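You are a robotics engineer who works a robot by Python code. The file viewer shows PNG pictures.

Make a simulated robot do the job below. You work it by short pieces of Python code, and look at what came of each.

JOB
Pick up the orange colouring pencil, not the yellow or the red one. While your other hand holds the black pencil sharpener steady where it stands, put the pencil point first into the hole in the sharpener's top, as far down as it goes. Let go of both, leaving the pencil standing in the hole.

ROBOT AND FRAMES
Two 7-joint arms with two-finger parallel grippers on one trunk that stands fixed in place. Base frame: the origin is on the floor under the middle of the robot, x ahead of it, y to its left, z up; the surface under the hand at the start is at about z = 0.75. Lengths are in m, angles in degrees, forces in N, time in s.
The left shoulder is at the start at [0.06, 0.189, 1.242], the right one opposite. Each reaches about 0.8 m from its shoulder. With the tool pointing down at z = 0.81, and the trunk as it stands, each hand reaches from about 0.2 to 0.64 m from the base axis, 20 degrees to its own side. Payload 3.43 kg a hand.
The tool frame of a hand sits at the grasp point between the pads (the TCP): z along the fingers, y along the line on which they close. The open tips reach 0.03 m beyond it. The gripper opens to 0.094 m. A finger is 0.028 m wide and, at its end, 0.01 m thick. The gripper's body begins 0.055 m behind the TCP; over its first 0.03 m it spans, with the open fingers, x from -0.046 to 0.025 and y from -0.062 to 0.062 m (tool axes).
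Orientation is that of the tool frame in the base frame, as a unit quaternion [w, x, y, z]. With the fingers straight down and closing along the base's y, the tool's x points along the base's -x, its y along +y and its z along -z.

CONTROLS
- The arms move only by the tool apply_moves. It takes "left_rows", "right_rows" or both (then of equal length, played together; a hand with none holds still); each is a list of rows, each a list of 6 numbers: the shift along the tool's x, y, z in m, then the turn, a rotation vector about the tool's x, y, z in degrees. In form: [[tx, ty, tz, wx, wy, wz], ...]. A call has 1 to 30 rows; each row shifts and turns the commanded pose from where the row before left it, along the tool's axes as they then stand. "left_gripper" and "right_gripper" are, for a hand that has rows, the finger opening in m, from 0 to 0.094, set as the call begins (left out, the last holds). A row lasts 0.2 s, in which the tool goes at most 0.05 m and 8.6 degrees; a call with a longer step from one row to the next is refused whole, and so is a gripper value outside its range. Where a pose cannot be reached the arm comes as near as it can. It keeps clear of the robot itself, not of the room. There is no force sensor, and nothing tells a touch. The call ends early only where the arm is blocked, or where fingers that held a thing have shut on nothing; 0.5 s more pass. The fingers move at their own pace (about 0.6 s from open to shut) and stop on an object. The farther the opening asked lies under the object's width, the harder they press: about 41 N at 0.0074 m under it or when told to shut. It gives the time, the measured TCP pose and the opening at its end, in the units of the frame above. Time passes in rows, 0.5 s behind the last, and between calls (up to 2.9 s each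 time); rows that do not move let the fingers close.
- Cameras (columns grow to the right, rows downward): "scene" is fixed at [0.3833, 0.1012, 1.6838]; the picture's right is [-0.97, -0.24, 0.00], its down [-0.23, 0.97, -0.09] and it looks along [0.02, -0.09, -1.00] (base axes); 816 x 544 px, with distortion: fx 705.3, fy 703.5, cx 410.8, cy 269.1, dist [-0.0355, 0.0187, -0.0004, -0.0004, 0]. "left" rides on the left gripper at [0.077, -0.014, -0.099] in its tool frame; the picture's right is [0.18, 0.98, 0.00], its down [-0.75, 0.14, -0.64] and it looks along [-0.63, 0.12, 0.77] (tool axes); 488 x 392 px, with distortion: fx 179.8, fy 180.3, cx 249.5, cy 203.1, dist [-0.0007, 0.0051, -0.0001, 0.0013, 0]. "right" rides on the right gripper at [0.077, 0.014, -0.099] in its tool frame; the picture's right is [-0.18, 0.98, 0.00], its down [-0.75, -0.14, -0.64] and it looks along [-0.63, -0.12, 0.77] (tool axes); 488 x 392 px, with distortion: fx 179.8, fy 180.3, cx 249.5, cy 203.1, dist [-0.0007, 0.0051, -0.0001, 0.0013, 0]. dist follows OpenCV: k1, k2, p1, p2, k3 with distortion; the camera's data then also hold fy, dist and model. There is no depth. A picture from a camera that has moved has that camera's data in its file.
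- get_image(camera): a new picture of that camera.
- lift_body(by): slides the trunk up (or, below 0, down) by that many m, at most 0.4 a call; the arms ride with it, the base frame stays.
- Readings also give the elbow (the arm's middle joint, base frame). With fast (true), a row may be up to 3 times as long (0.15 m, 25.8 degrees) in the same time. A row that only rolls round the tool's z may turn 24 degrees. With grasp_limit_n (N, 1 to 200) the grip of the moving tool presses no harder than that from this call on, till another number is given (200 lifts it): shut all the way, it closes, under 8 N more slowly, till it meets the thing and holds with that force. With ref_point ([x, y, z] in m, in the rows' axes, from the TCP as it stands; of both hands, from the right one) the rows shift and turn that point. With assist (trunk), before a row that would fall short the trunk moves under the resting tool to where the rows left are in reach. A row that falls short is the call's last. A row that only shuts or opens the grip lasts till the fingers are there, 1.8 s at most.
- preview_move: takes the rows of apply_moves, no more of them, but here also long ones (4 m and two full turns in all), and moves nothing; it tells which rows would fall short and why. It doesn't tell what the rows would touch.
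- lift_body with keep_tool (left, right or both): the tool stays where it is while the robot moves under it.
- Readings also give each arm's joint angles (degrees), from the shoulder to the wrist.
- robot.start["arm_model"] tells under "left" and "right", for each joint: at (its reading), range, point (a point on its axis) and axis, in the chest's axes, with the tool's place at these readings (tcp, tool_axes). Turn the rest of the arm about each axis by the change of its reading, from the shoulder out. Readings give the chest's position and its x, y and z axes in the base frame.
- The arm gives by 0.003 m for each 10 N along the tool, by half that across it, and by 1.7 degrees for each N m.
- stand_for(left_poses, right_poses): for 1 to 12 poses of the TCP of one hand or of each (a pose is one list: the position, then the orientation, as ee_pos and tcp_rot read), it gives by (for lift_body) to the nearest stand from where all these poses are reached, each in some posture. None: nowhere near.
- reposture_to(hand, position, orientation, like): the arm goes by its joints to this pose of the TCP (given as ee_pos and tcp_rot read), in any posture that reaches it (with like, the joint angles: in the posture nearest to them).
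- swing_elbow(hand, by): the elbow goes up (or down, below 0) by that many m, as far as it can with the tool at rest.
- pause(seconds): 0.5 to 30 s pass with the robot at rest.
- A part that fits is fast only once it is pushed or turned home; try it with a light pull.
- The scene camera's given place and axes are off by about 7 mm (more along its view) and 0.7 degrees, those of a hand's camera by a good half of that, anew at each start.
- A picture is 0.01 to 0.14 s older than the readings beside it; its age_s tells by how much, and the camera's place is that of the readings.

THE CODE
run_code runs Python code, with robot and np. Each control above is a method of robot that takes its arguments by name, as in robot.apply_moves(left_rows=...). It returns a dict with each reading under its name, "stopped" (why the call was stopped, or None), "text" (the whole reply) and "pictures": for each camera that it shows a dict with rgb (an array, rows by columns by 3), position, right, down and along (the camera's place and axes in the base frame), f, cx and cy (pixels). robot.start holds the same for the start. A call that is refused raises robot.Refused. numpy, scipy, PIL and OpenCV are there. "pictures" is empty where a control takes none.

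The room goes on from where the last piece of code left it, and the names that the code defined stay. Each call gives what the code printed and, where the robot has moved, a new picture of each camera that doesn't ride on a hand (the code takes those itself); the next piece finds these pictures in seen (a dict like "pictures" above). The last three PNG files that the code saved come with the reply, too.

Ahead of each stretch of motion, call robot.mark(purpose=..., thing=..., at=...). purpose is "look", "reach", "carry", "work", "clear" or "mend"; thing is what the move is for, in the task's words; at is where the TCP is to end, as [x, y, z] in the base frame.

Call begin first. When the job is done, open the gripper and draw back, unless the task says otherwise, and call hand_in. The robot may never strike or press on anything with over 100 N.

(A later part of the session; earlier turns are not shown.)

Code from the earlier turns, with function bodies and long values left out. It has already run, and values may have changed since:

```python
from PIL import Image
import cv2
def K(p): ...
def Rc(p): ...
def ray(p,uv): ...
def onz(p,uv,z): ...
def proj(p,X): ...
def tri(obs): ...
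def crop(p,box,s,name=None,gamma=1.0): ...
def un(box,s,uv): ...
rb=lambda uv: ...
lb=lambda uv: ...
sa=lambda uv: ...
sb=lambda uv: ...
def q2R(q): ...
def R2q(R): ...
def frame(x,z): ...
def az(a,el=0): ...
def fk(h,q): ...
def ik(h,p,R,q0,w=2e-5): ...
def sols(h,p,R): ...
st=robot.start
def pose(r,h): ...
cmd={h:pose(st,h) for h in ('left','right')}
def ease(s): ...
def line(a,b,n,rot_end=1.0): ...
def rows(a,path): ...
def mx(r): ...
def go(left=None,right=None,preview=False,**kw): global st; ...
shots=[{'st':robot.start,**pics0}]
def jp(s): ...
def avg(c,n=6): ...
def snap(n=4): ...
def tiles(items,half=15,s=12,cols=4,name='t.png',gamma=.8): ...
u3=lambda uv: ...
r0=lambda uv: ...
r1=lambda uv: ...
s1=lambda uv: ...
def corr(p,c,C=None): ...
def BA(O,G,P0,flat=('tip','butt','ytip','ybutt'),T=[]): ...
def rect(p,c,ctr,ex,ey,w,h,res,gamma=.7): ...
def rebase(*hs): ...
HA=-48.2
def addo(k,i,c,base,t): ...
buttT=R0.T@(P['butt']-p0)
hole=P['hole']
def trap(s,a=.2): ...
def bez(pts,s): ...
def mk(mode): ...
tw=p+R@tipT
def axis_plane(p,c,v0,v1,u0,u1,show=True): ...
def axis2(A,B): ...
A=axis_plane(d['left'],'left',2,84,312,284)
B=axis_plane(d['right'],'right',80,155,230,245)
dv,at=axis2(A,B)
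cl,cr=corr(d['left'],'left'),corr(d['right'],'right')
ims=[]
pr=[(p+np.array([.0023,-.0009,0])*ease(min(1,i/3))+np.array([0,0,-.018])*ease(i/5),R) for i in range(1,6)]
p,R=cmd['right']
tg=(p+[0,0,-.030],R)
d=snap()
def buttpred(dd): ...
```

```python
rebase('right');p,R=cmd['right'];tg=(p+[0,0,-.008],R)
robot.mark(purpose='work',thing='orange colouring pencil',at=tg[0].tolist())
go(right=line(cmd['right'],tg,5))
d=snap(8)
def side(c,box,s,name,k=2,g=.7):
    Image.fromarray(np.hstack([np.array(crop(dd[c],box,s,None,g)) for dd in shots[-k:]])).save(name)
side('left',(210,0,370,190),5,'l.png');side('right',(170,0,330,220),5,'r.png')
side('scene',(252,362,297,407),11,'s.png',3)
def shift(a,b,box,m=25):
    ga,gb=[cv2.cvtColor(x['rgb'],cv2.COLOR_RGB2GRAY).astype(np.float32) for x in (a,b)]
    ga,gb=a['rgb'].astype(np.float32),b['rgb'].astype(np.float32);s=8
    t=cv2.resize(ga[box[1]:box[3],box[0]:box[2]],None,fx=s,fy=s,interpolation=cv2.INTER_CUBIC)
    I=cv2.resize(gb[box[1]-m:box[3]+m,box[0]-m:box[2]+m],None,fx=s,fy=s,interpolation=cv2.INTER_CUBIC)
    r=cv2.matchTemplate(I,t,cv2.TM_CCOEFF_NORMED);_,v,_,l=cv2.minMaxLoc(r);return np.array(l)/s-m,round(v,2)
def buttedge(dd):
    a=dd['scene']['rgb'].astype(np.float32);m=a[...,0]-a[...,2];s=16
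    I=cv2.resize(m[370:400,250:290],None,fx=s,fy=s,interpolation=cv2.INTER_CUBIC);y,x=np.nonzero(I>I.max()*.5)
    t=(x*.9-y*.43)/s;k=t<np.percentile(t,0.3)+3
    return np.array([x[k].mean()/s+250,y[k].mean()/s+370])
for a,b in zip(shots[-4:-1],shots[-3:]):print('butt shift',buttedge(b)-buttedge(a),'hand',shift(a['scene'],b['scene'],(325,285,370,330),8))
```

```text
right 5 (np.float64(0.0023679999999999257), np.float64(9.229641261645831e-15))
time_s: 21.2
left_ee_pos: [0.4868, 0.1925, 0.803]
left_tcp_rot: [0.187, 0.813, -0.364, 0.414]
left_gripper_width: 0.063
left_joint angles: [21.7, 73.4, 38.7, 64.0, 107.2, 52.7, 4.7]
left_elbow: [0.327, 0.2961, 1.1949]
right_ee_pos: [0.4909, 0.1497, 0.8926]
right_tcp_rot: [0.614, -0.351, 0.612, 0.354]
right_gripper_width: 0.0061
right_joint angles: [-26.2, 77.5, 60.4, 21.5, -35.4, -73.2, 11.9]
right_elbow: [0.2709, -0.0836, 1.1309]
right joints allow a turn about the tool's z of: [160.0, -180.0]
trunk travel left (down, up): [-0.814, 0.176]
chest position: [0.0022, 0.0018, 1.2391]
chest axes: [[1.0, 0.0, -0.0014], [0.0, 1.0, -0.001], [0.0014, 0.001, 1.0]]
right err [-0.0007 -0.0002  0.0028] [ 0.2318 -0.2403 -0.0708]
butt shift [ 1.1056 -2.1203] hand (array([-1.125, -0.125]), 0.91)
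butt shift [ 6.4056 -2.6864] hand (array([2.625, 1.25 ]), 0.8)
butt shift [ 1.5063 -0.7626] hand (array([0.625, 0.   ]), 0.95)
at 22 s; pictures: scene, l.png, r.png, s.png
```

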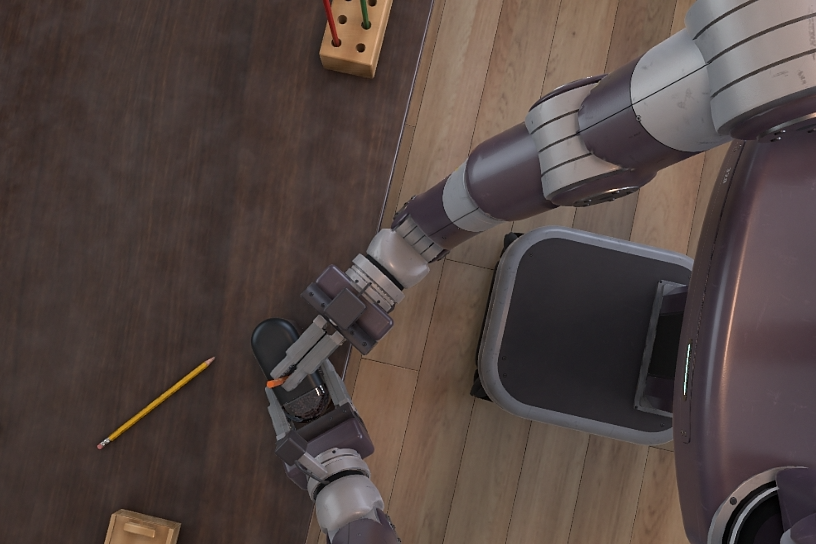

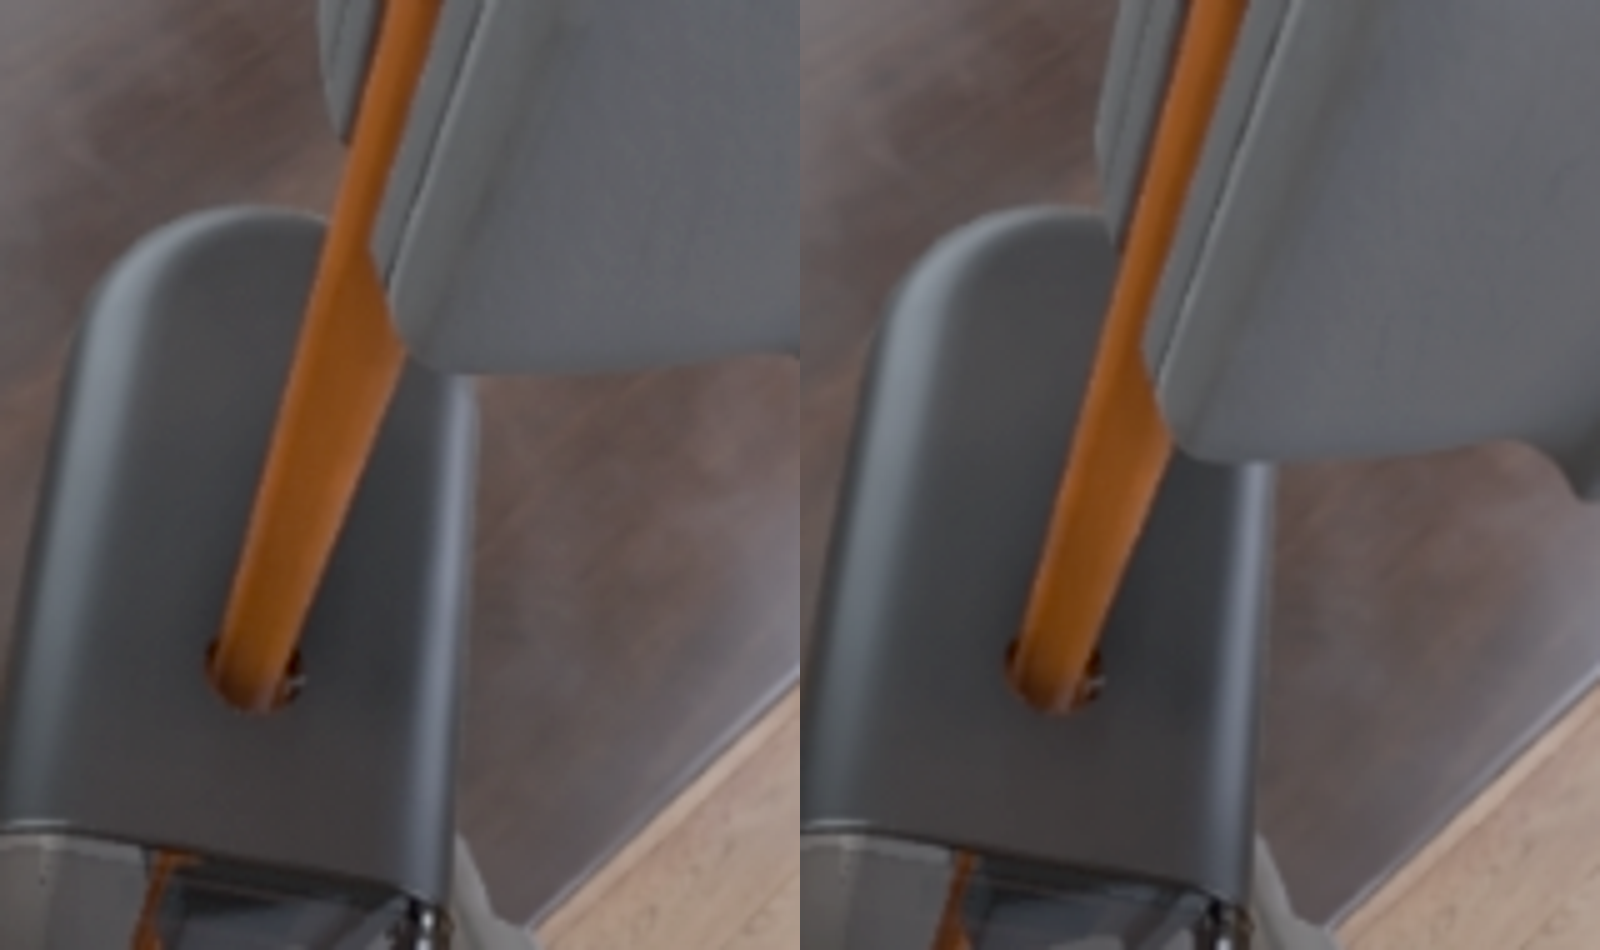

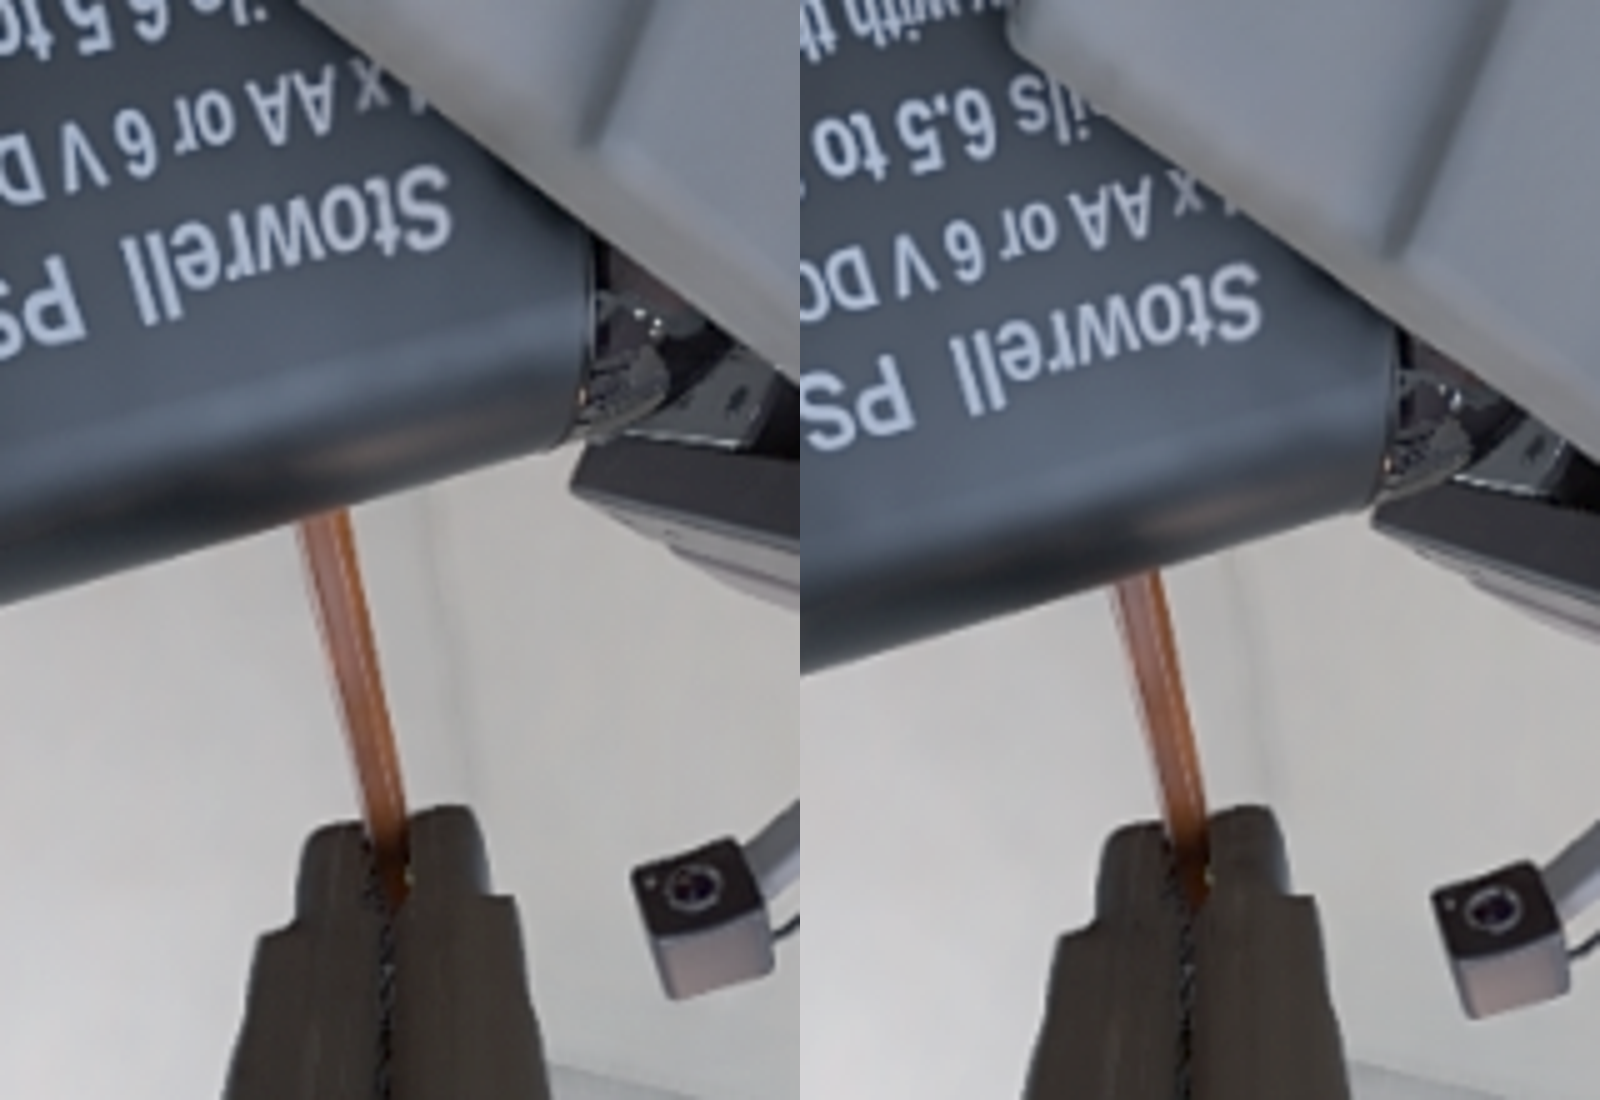

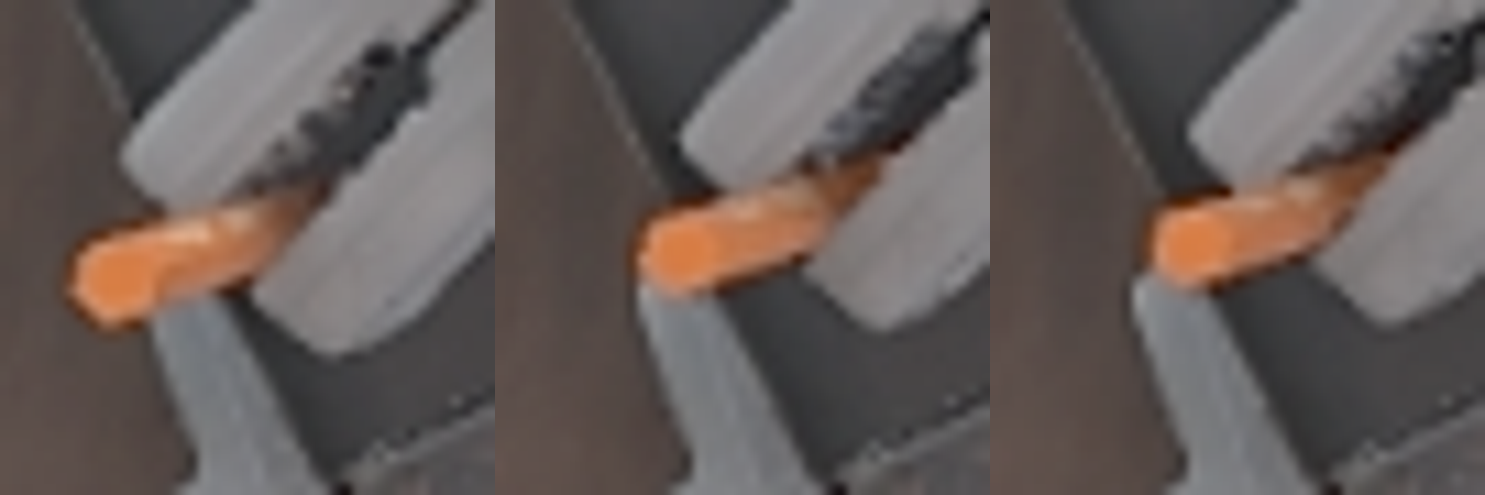

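```python
def zfinger(dd,uv):
    q=corr(dd['left'],'left');o,r=ray(q,uv)
    c=np.array([.504,.1747,0])+az(60)*.002+az(150)*.0036
    t=((c-o)[:2]@r[:2])/(r[:2]@r[:2]);return o+t*r
print(zfinger(shots[-2],un((210,0),5,(371,247))),zfinger(shots[-1],un((210,0),5,(342,345))))
def wall(dd,ref):
    q=dict(dd['right'])
    for k in ('position','right','down','along'):q[k]=ref['right'][k]
    c=np.array([.504,.1735,.815])+az(HA-90)*.028+az(HA)*.01
    return {'rgb':rect(q,'right',c,az(HA),[0,0,-1],.05,.05,.0002,1.)}
w0=wall(shots[-2],shots[-2]);w1=wall(shots[-1],shots[-2]);s30=shots[-2]
print(shift(w0,w1,(70,90,180,150),55))
Image.fromarray(np.hstack([w0['rgb'],w1['rgb']])).resize((1000,500)).save('t.png')
```

```text
[0.5033 0.1792 0.8846] [0.5025 0.1786 0.8783]
(array([  0.5 , -32.75]), 0.99)
at 22 s; pictures: t.png
```

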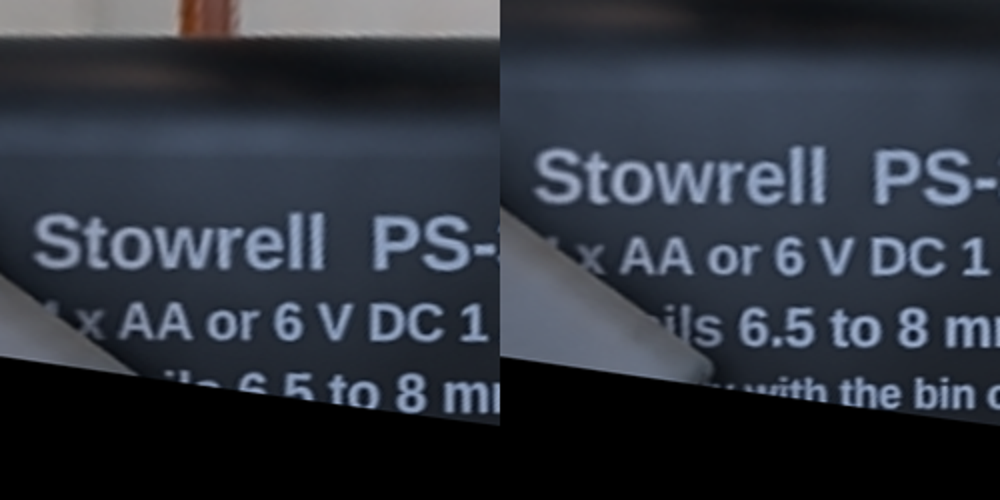

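```python
rebase('right');p,R=cmd['right'];tg=(p+[0,0,-.003],R)
robot.mark(purpose='work',thing='orange colouring pencil',at=tg[0].tolist())
go(right=line(cmd['right'],tg,3))
d=snap(8)
side('left',(210,0,370,190),5,'l.png')
side('scene',(252,362,297,407),11,'s.png',3)
print('travel px(0.2mm)',shift(wall(shots[-2],shots[-2]),wall(shots[-1],shots[-2]),(70,90,180,150),55))
print('butt shift',buttedge(shots[-1])-buttedge(shots[-2]))
```

```text
right 3 (np.float64(0.0014444444444444708), np.float64(4.56132985577781e-15))
time_s: 22.4
left_ee_pos: [0.4869, 0.1926, 0.803]
left_tcp_rot: [0.188, 0.813, -0.363, 0.414]
left_gripper_width: 0.063
left_joint angles: [21.7, 73.6, 38.5, 63.9, 107.0, 52.7, 5.1]
left_elbow: [0.327, 0.2961, 1.1949]
right_ee_pos: [0.4913, 0.1506, 0.8922]
right_tcp_rot: [0.616, -0.351, 0.609, 0.356]
right_gripper_width: 0.0061
right_joint angles: [-26.2, 78.5, 59.6, 21.0, -35.4, -73.5, 12.0]
right_elbow: [0.2718, -0.0853, 1.1305]
right joints allow a turn about the tool's z of: [160.0, -180.0]
trunk travel left (down, up): [-0.814, 0.176]
chest position: [0.0012, 0.0009, 1.2393]
chest axes: [[1.0, 0.0, -0.0011], [0.0, 1.0, -0.001], [0.0011, 0.001, 1.0]]
right err [0.0004 0.0009 0.0026] [ 0.3423 -0.2709  0.1802]
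travel px(0.2mm) (array([ 0.375, -3.   ]), 0.98)
butt shift [-0.5228  0.7278]
at 22 s; pictures: scene, l.png, s.png
```

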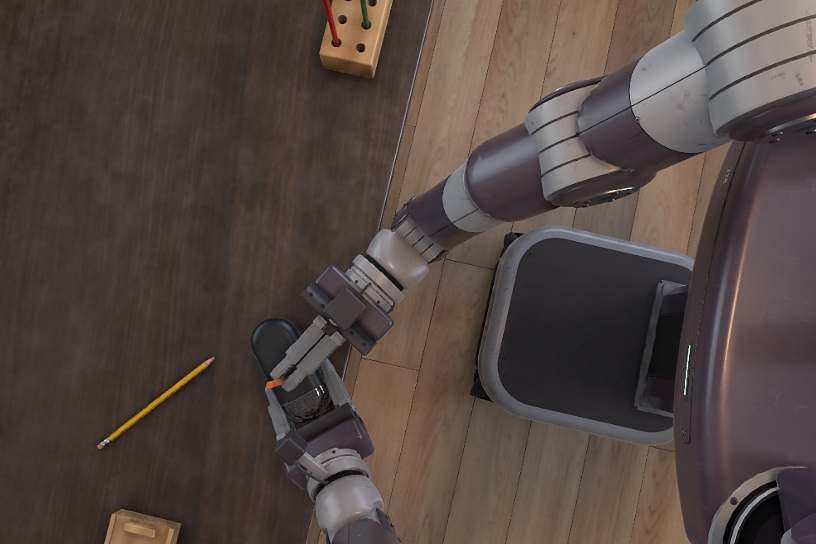

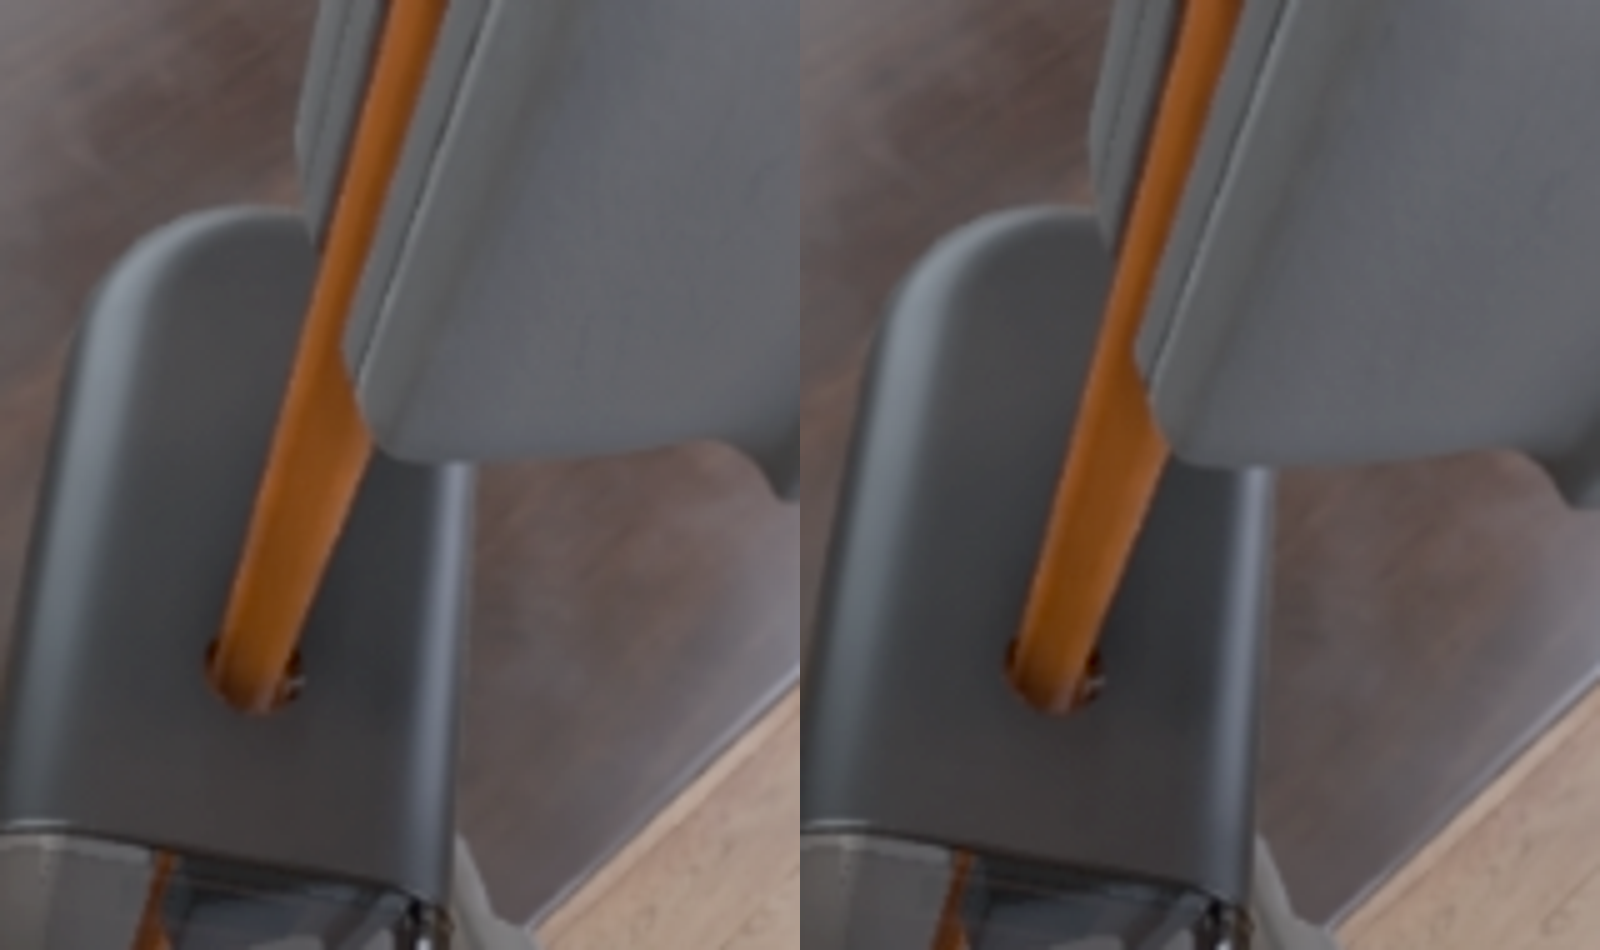

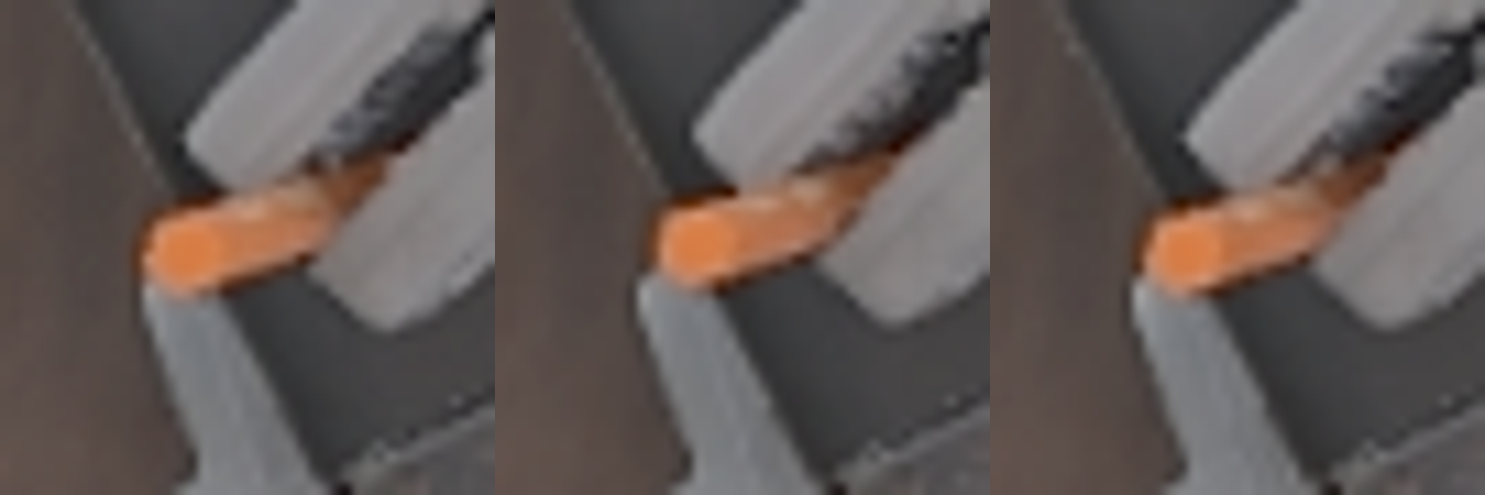

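```python
rebase('right');p,R=cmd['right'];pe=p-az(60)*.11+[0,0,.04]
pr=[(bez([p,p-az(60)*.06,pe],ease(i/8)),R) for i in range(1,9)]
pv=robot.preview_move(right_rows=rows(cmd['right'],pr))['text'];print(pv)
if 'every row' in pv:
    robot.mark(purpose='clear',thing='orange colouring pencil',at=pe.tolist())
    go(right=[cmd['right']],right_gripper=0.028)
    if st['right_gripper_width']>.02: go(right=pr)
d=snap()
crop(d['left'],(0,0,488,392),2,'l.png',.8);crop(d['right'],(0,0,488,392),3,'r.png',.8)
rebase('left');p,R=cmd['left'];Le=(p-az(HA)*.09+[0,0,.095],frame([0,0,1],az(HA,-40)))
pl=line(cmd['left'],Le,9);go(left=pl,preview=True)
```

```text
every row is in reach
right 1 (np.float64(0.0), np.float64(0.0))
time_s: 23.2
left_ee_pos: [0.4867, 0.1925, 0.8031]
left_tcp_rot: [0.186, 0.813, -0.365, 0.414]
left_gripper_width: 0.063
left_joint angles: [21.7, 73.2, 38.8, 64.1, 107.4, 52.8, 4.4]
left_elbow: [0.326, 0.2935, 1.1949]
right_ee_pos: [0.4904, 0.1505, 0.8867]
right_tcp_rot: [0.613, -0.353, 0.613, 0.353]
right_gripper_width: 0.0283
right_joint angles: [-26.2, 78.7, 59.6, 21.1, -35.5, -73.1, 11.9]
right_elbow: [0.2719, -0.0839, 1.1292]
right joints allow a turn about the tool's z of: [160.0, -180.0]
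trunk travel left (down, up): [-0.814, 0.176]
chest position: [0.0023, 0.0004, 1.2382]
chest axes: [[1.0, 0.0, -0.0019], [0.0, 1.0, -0.0012], [0.0019, 0.0012, 1.0]]
right err [-0.0009 -0.0001 -0.0055] [-0.6341  0.2893 -0.1106]
right 8 (np.float64(0.02167720186798486), np.float64(0.0))
time_s: 25.2
left_ee_pos: [0.4868, 0.1925, 0.8031]
left_tcp_rot: [0.186, 0.813, -0.364, 0.414]
left_gripper_width: 0.063
left_joint angles: [21.7, 73.3, 38.8, 64.1, 107.3, 52.8, 4.5]
left_elbow: [0.328, 0.2947, 1.1976]
right_ee_pos: [0.4353, 0.0554, 0.9268]
right_tcp_rot: [0.611, -0.353, 0.614, 0.354]
right_gripper_width: 0.0283
right_joint angles: [-13.7, 54.1, 82.6, 36.4, -46.5, -85.3, 5.1]
right_elbow: [0.2658, -0.1372, 1.1877]
right joints allow a turn about the tool's z of: [170.0, -180.0]
trunk travel left (down, up): [-0.814, 0.176]
chest position: [0.0024, 0.0001, 1.2382]
chest axes: [[1.0, 0.0, -0.0019], [0.0, 1.0, -0.0009], [0.0019, 0.0009, 1.0]]
right err [-0.001   0.0001 -0.0054] [-0.6857  0.5397  0.0013]
left 9 (np.float64(0.02172066573010411), np.float64(0.6640050041777977))
every row is in reach
at 25 s; pictures: scene, l.png, r.png
```

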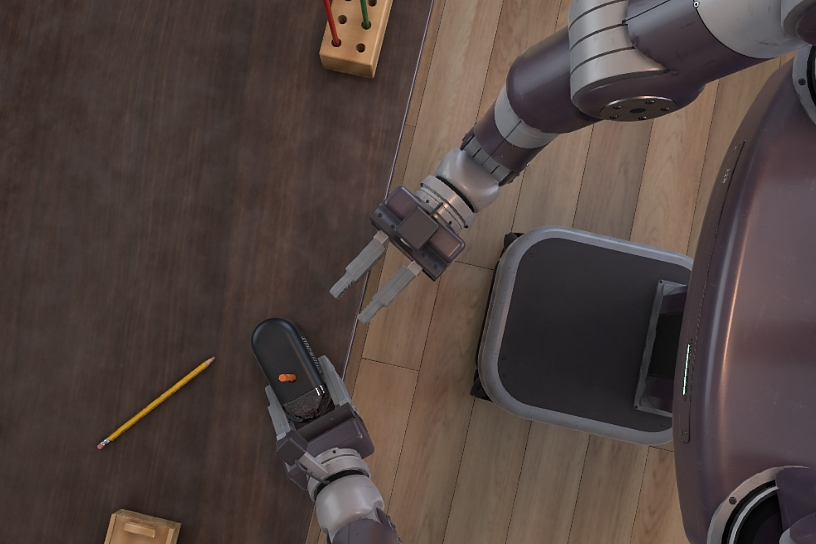

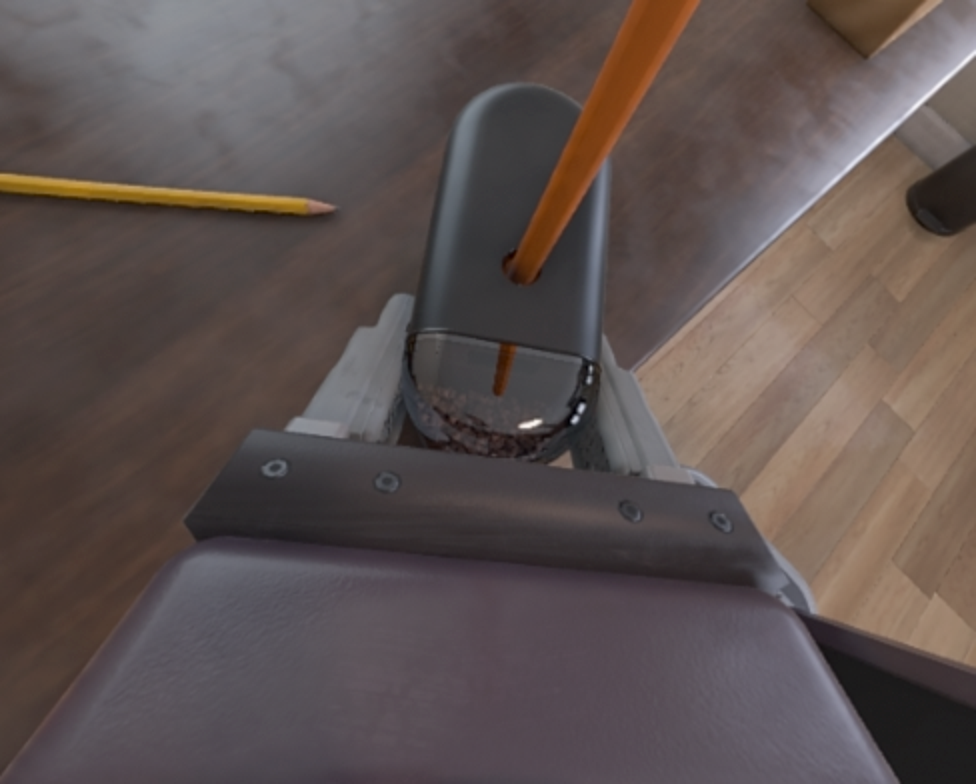

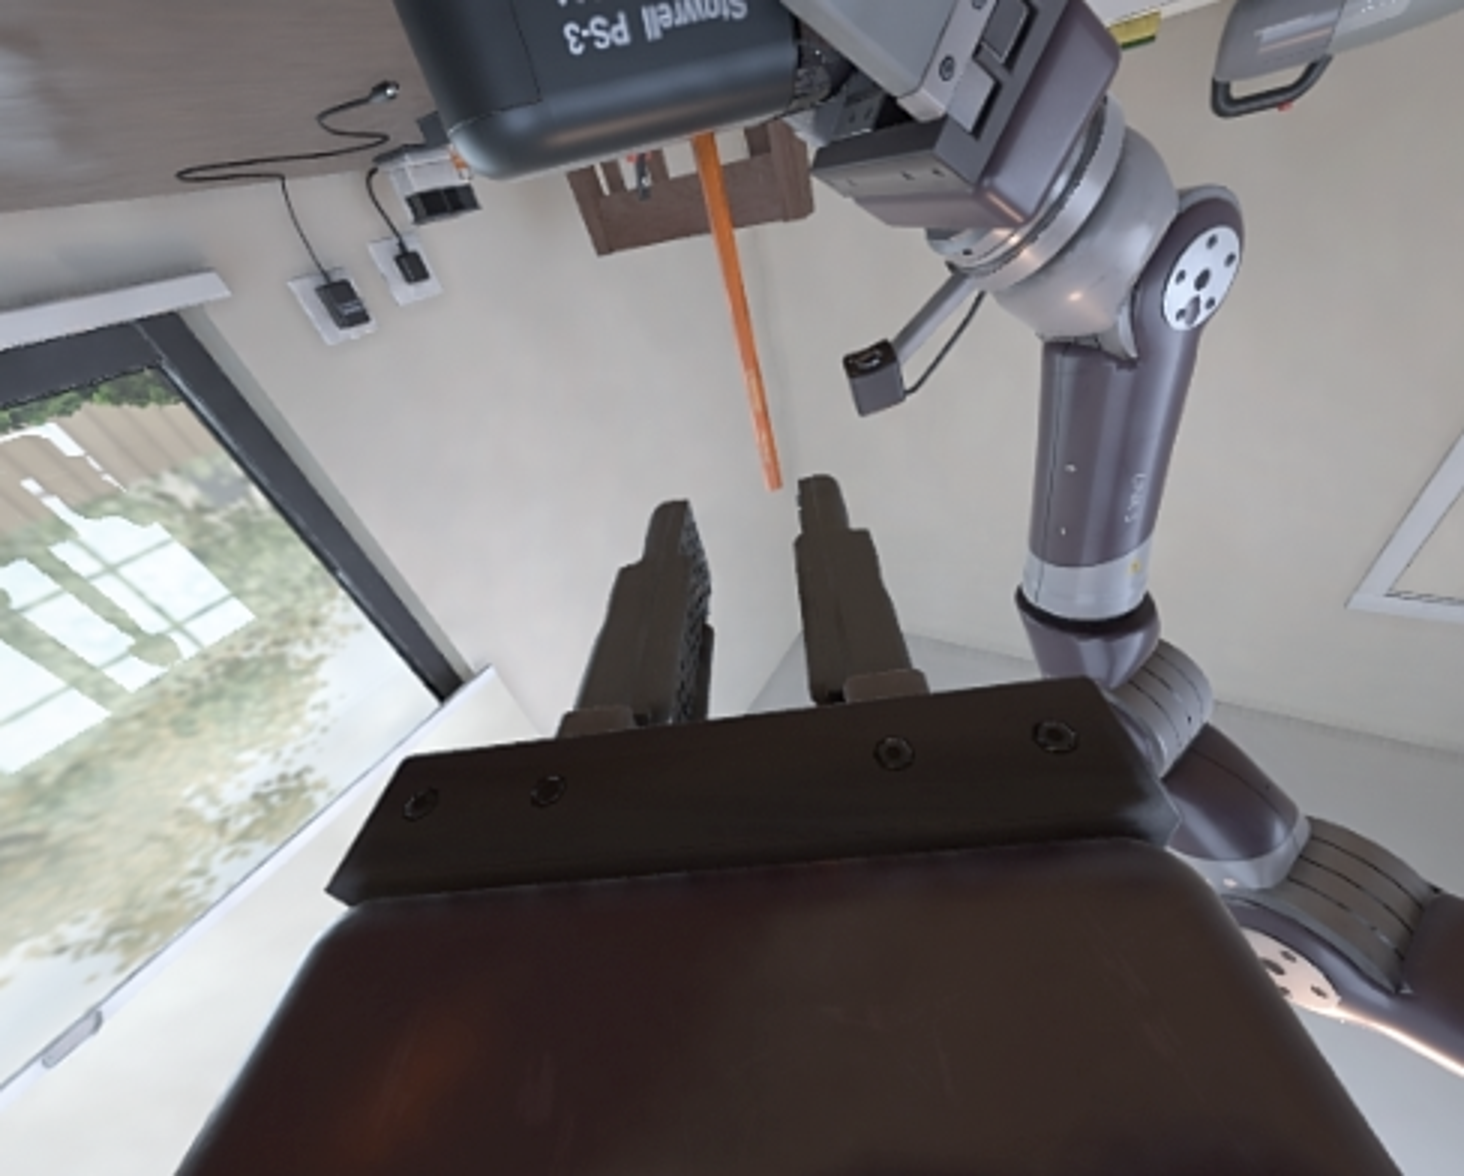

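```python
def depth(d):
    a=d['scene']['rgb'].astype(np.float32);m=cv2.GaussianBlur(cv2.resize((a[...,0]-a[...,2])[365:392,265:305],None,fx=8,fy=8,interpolation=cv2.INTER_CUBIC),(0,0),16)
    y,x=np.unravel_index(m.argmax(),m.shape);us=un((265,365),8,(x,y))
    a=d['right']['rgb'].astype(float);y,x=np.nonzero((a[...,0]-a[...,2])[100:175,235:275]>55);ur=(x[y>=y.max()-1].mean()+235,y.max()+99.5)
    X,e=tri([(corr(d['scene'],'scene'),us),(corr(d['right'],'right'),ur)]);v=X-[.5035,.1735,.8378]
    print(us,ur,X,e,'depth',.160-np.linalg.norm(v),'lean',np.degrees(np.arccos(v[2]/np.linalg.norm(v))));return .160-np.linalg.norm(v)
if depth(d)>.033:
    robot.mark(purpose='clear',thing='black pencil sharpener',at=Le[0].tolist())
    go(left=[cmd['left']],left_gripper=0.094)
    if st['left_gripper_width']>.085: go(left=pl)
    d=snap();depth(d)
crop(d['left'],(0,0,488,392),2,'l.png',.8);crop(d['right'],(0,0,488,392),2,'r.png',.8)
```

```text
(np.float64(282.9375), np.float64(377.3125)) (np.float64(257.2857142857143), np.float64(161.5)) [0.4934 0.1631 0.9608] [4.0102532040980876e-05, 4.0102532041067354e-05] depth 0.036173024506175544 lean 6.746512699122858
left 1 (np.float64(0.0), np.float64(0.0))
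time_s: 25.7
left_ee_pos: [0.4874, 0.1906, 0.8047]
left_tcp_rot: [0.186, 0.813, -0.364, 0.414]
left_gripper_width: 0.0939
left_joint angles: [21.7, 73.4, 38.7, 64.0, 107.3, 52.8, 4.6]
left_elbow: [0.3291, 0.2935, 1.1939]
right_ee_pos: [0.4354, 0.0551, 0.9269]
right_tcp_rot: [0.612, -0.352, 0.613, 0.354]
right_gripper_width: 0.0283
right_joint angles: [-13.7, 54.2, 82.6, 36.3, -46.5, -85.3, 5.1]
right_elbow: [0.2658, -0.1372, 1.1877]
left joints allow a turn about the tool's z of: [200.0, -170.0]
trunk travel left (down, up): [-0.814, 0.176]
chest position: [0.0027, 0.0008, 1.2385]
chest axes: [[1.0, -0.0001, -0.002], [0.0001, 1.0, -0.0007], [0.002, 0.0007, 1.0]]
left err [ 0.0006 -0.0019  0.0016] [0. 0. 0.]
left 9 (np.float64(0.02172066573010411), np.float64(0.6640050041777977))
time_s: 27.9
left_ee_pos: [0.4274, 0.2583, 0.8988]
left_tcp_rot: [0.173, 0.827, -0.37, 0.387]
left_gripper_width: 0.0939
left_joint angles: [35.3, 49.0, 43.7, 85.7, 95.3, 49.8, 2.0]
left_elbow: [0.2823, 0.3499, 1.3003]
right_ee_pos: [0.4354, 0.0555, 0.9269]
right_tcp_rot: [0.612, -0.353, 0.613, 0.354]
right_gripper_width: 0.0283
right_joint angles: [-13.7, 54.2, 82.5, 36.3, -46.5, -85.3, 5.1]
right_elbow: [0.2658, -0.1372, 1.1877]
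left joints allow a turn about the tool's z of: [200.0, -180.0]
trunk travel left (down, up): [-0.814, 0.176]
chest position: [0.0024, 0.0012, 1.2385]
chest axes: [[1.0, 0.0, -0.0017], [0.0, 1.0, -0.001], [0.0017, 0.001, 1.0]]
left err [ 0.0006 -0.0013  0.0007] [-0.102  -0.1095 -0.0011]
(np.float64(283.8125), np.float64(376.9375)) (np.float64(257.7142857142857), np.float64(161.5)) [0.4925 0.1626 0.9606] [0.00016374706596645566, 0.000163747065966542] depth 0.036254250896710014 lean 7.184932277353598
at 28 s; pictures: scene, l.png, r.png
```

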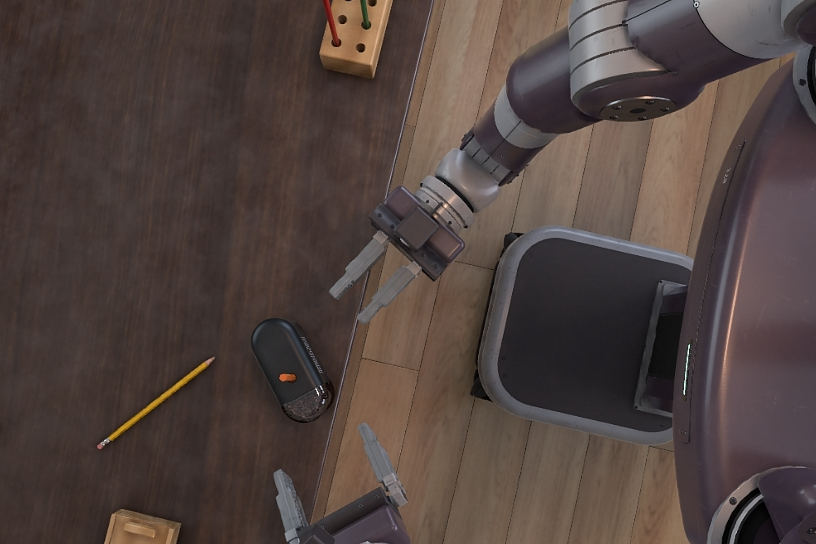

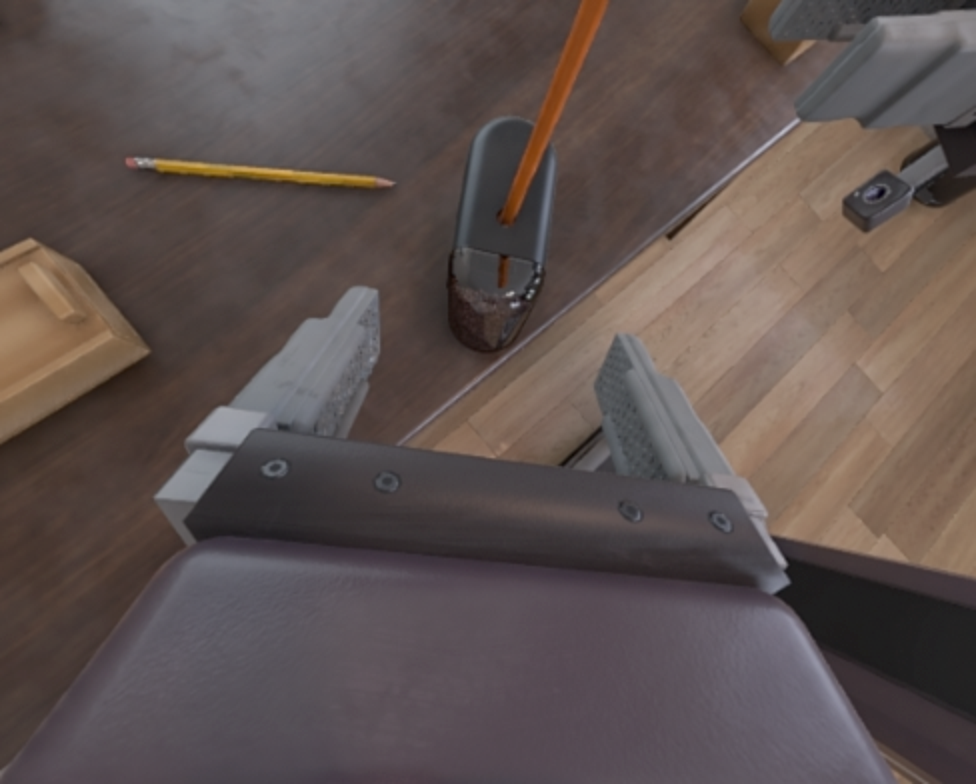

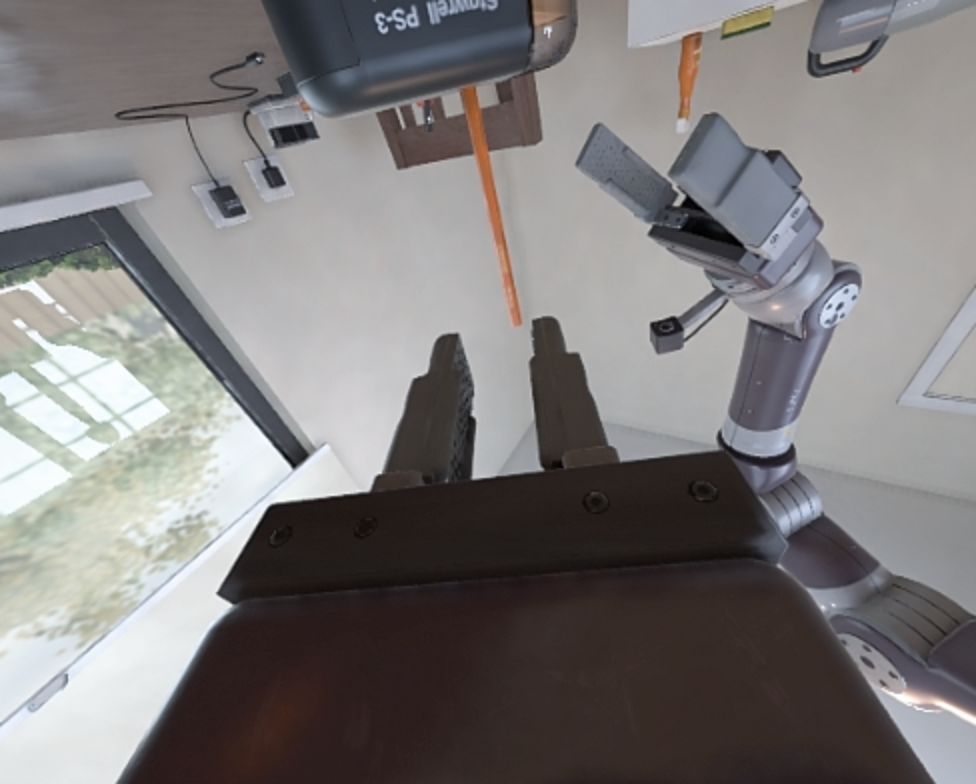

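Request:
hand_in()

```text
Handed in.
```

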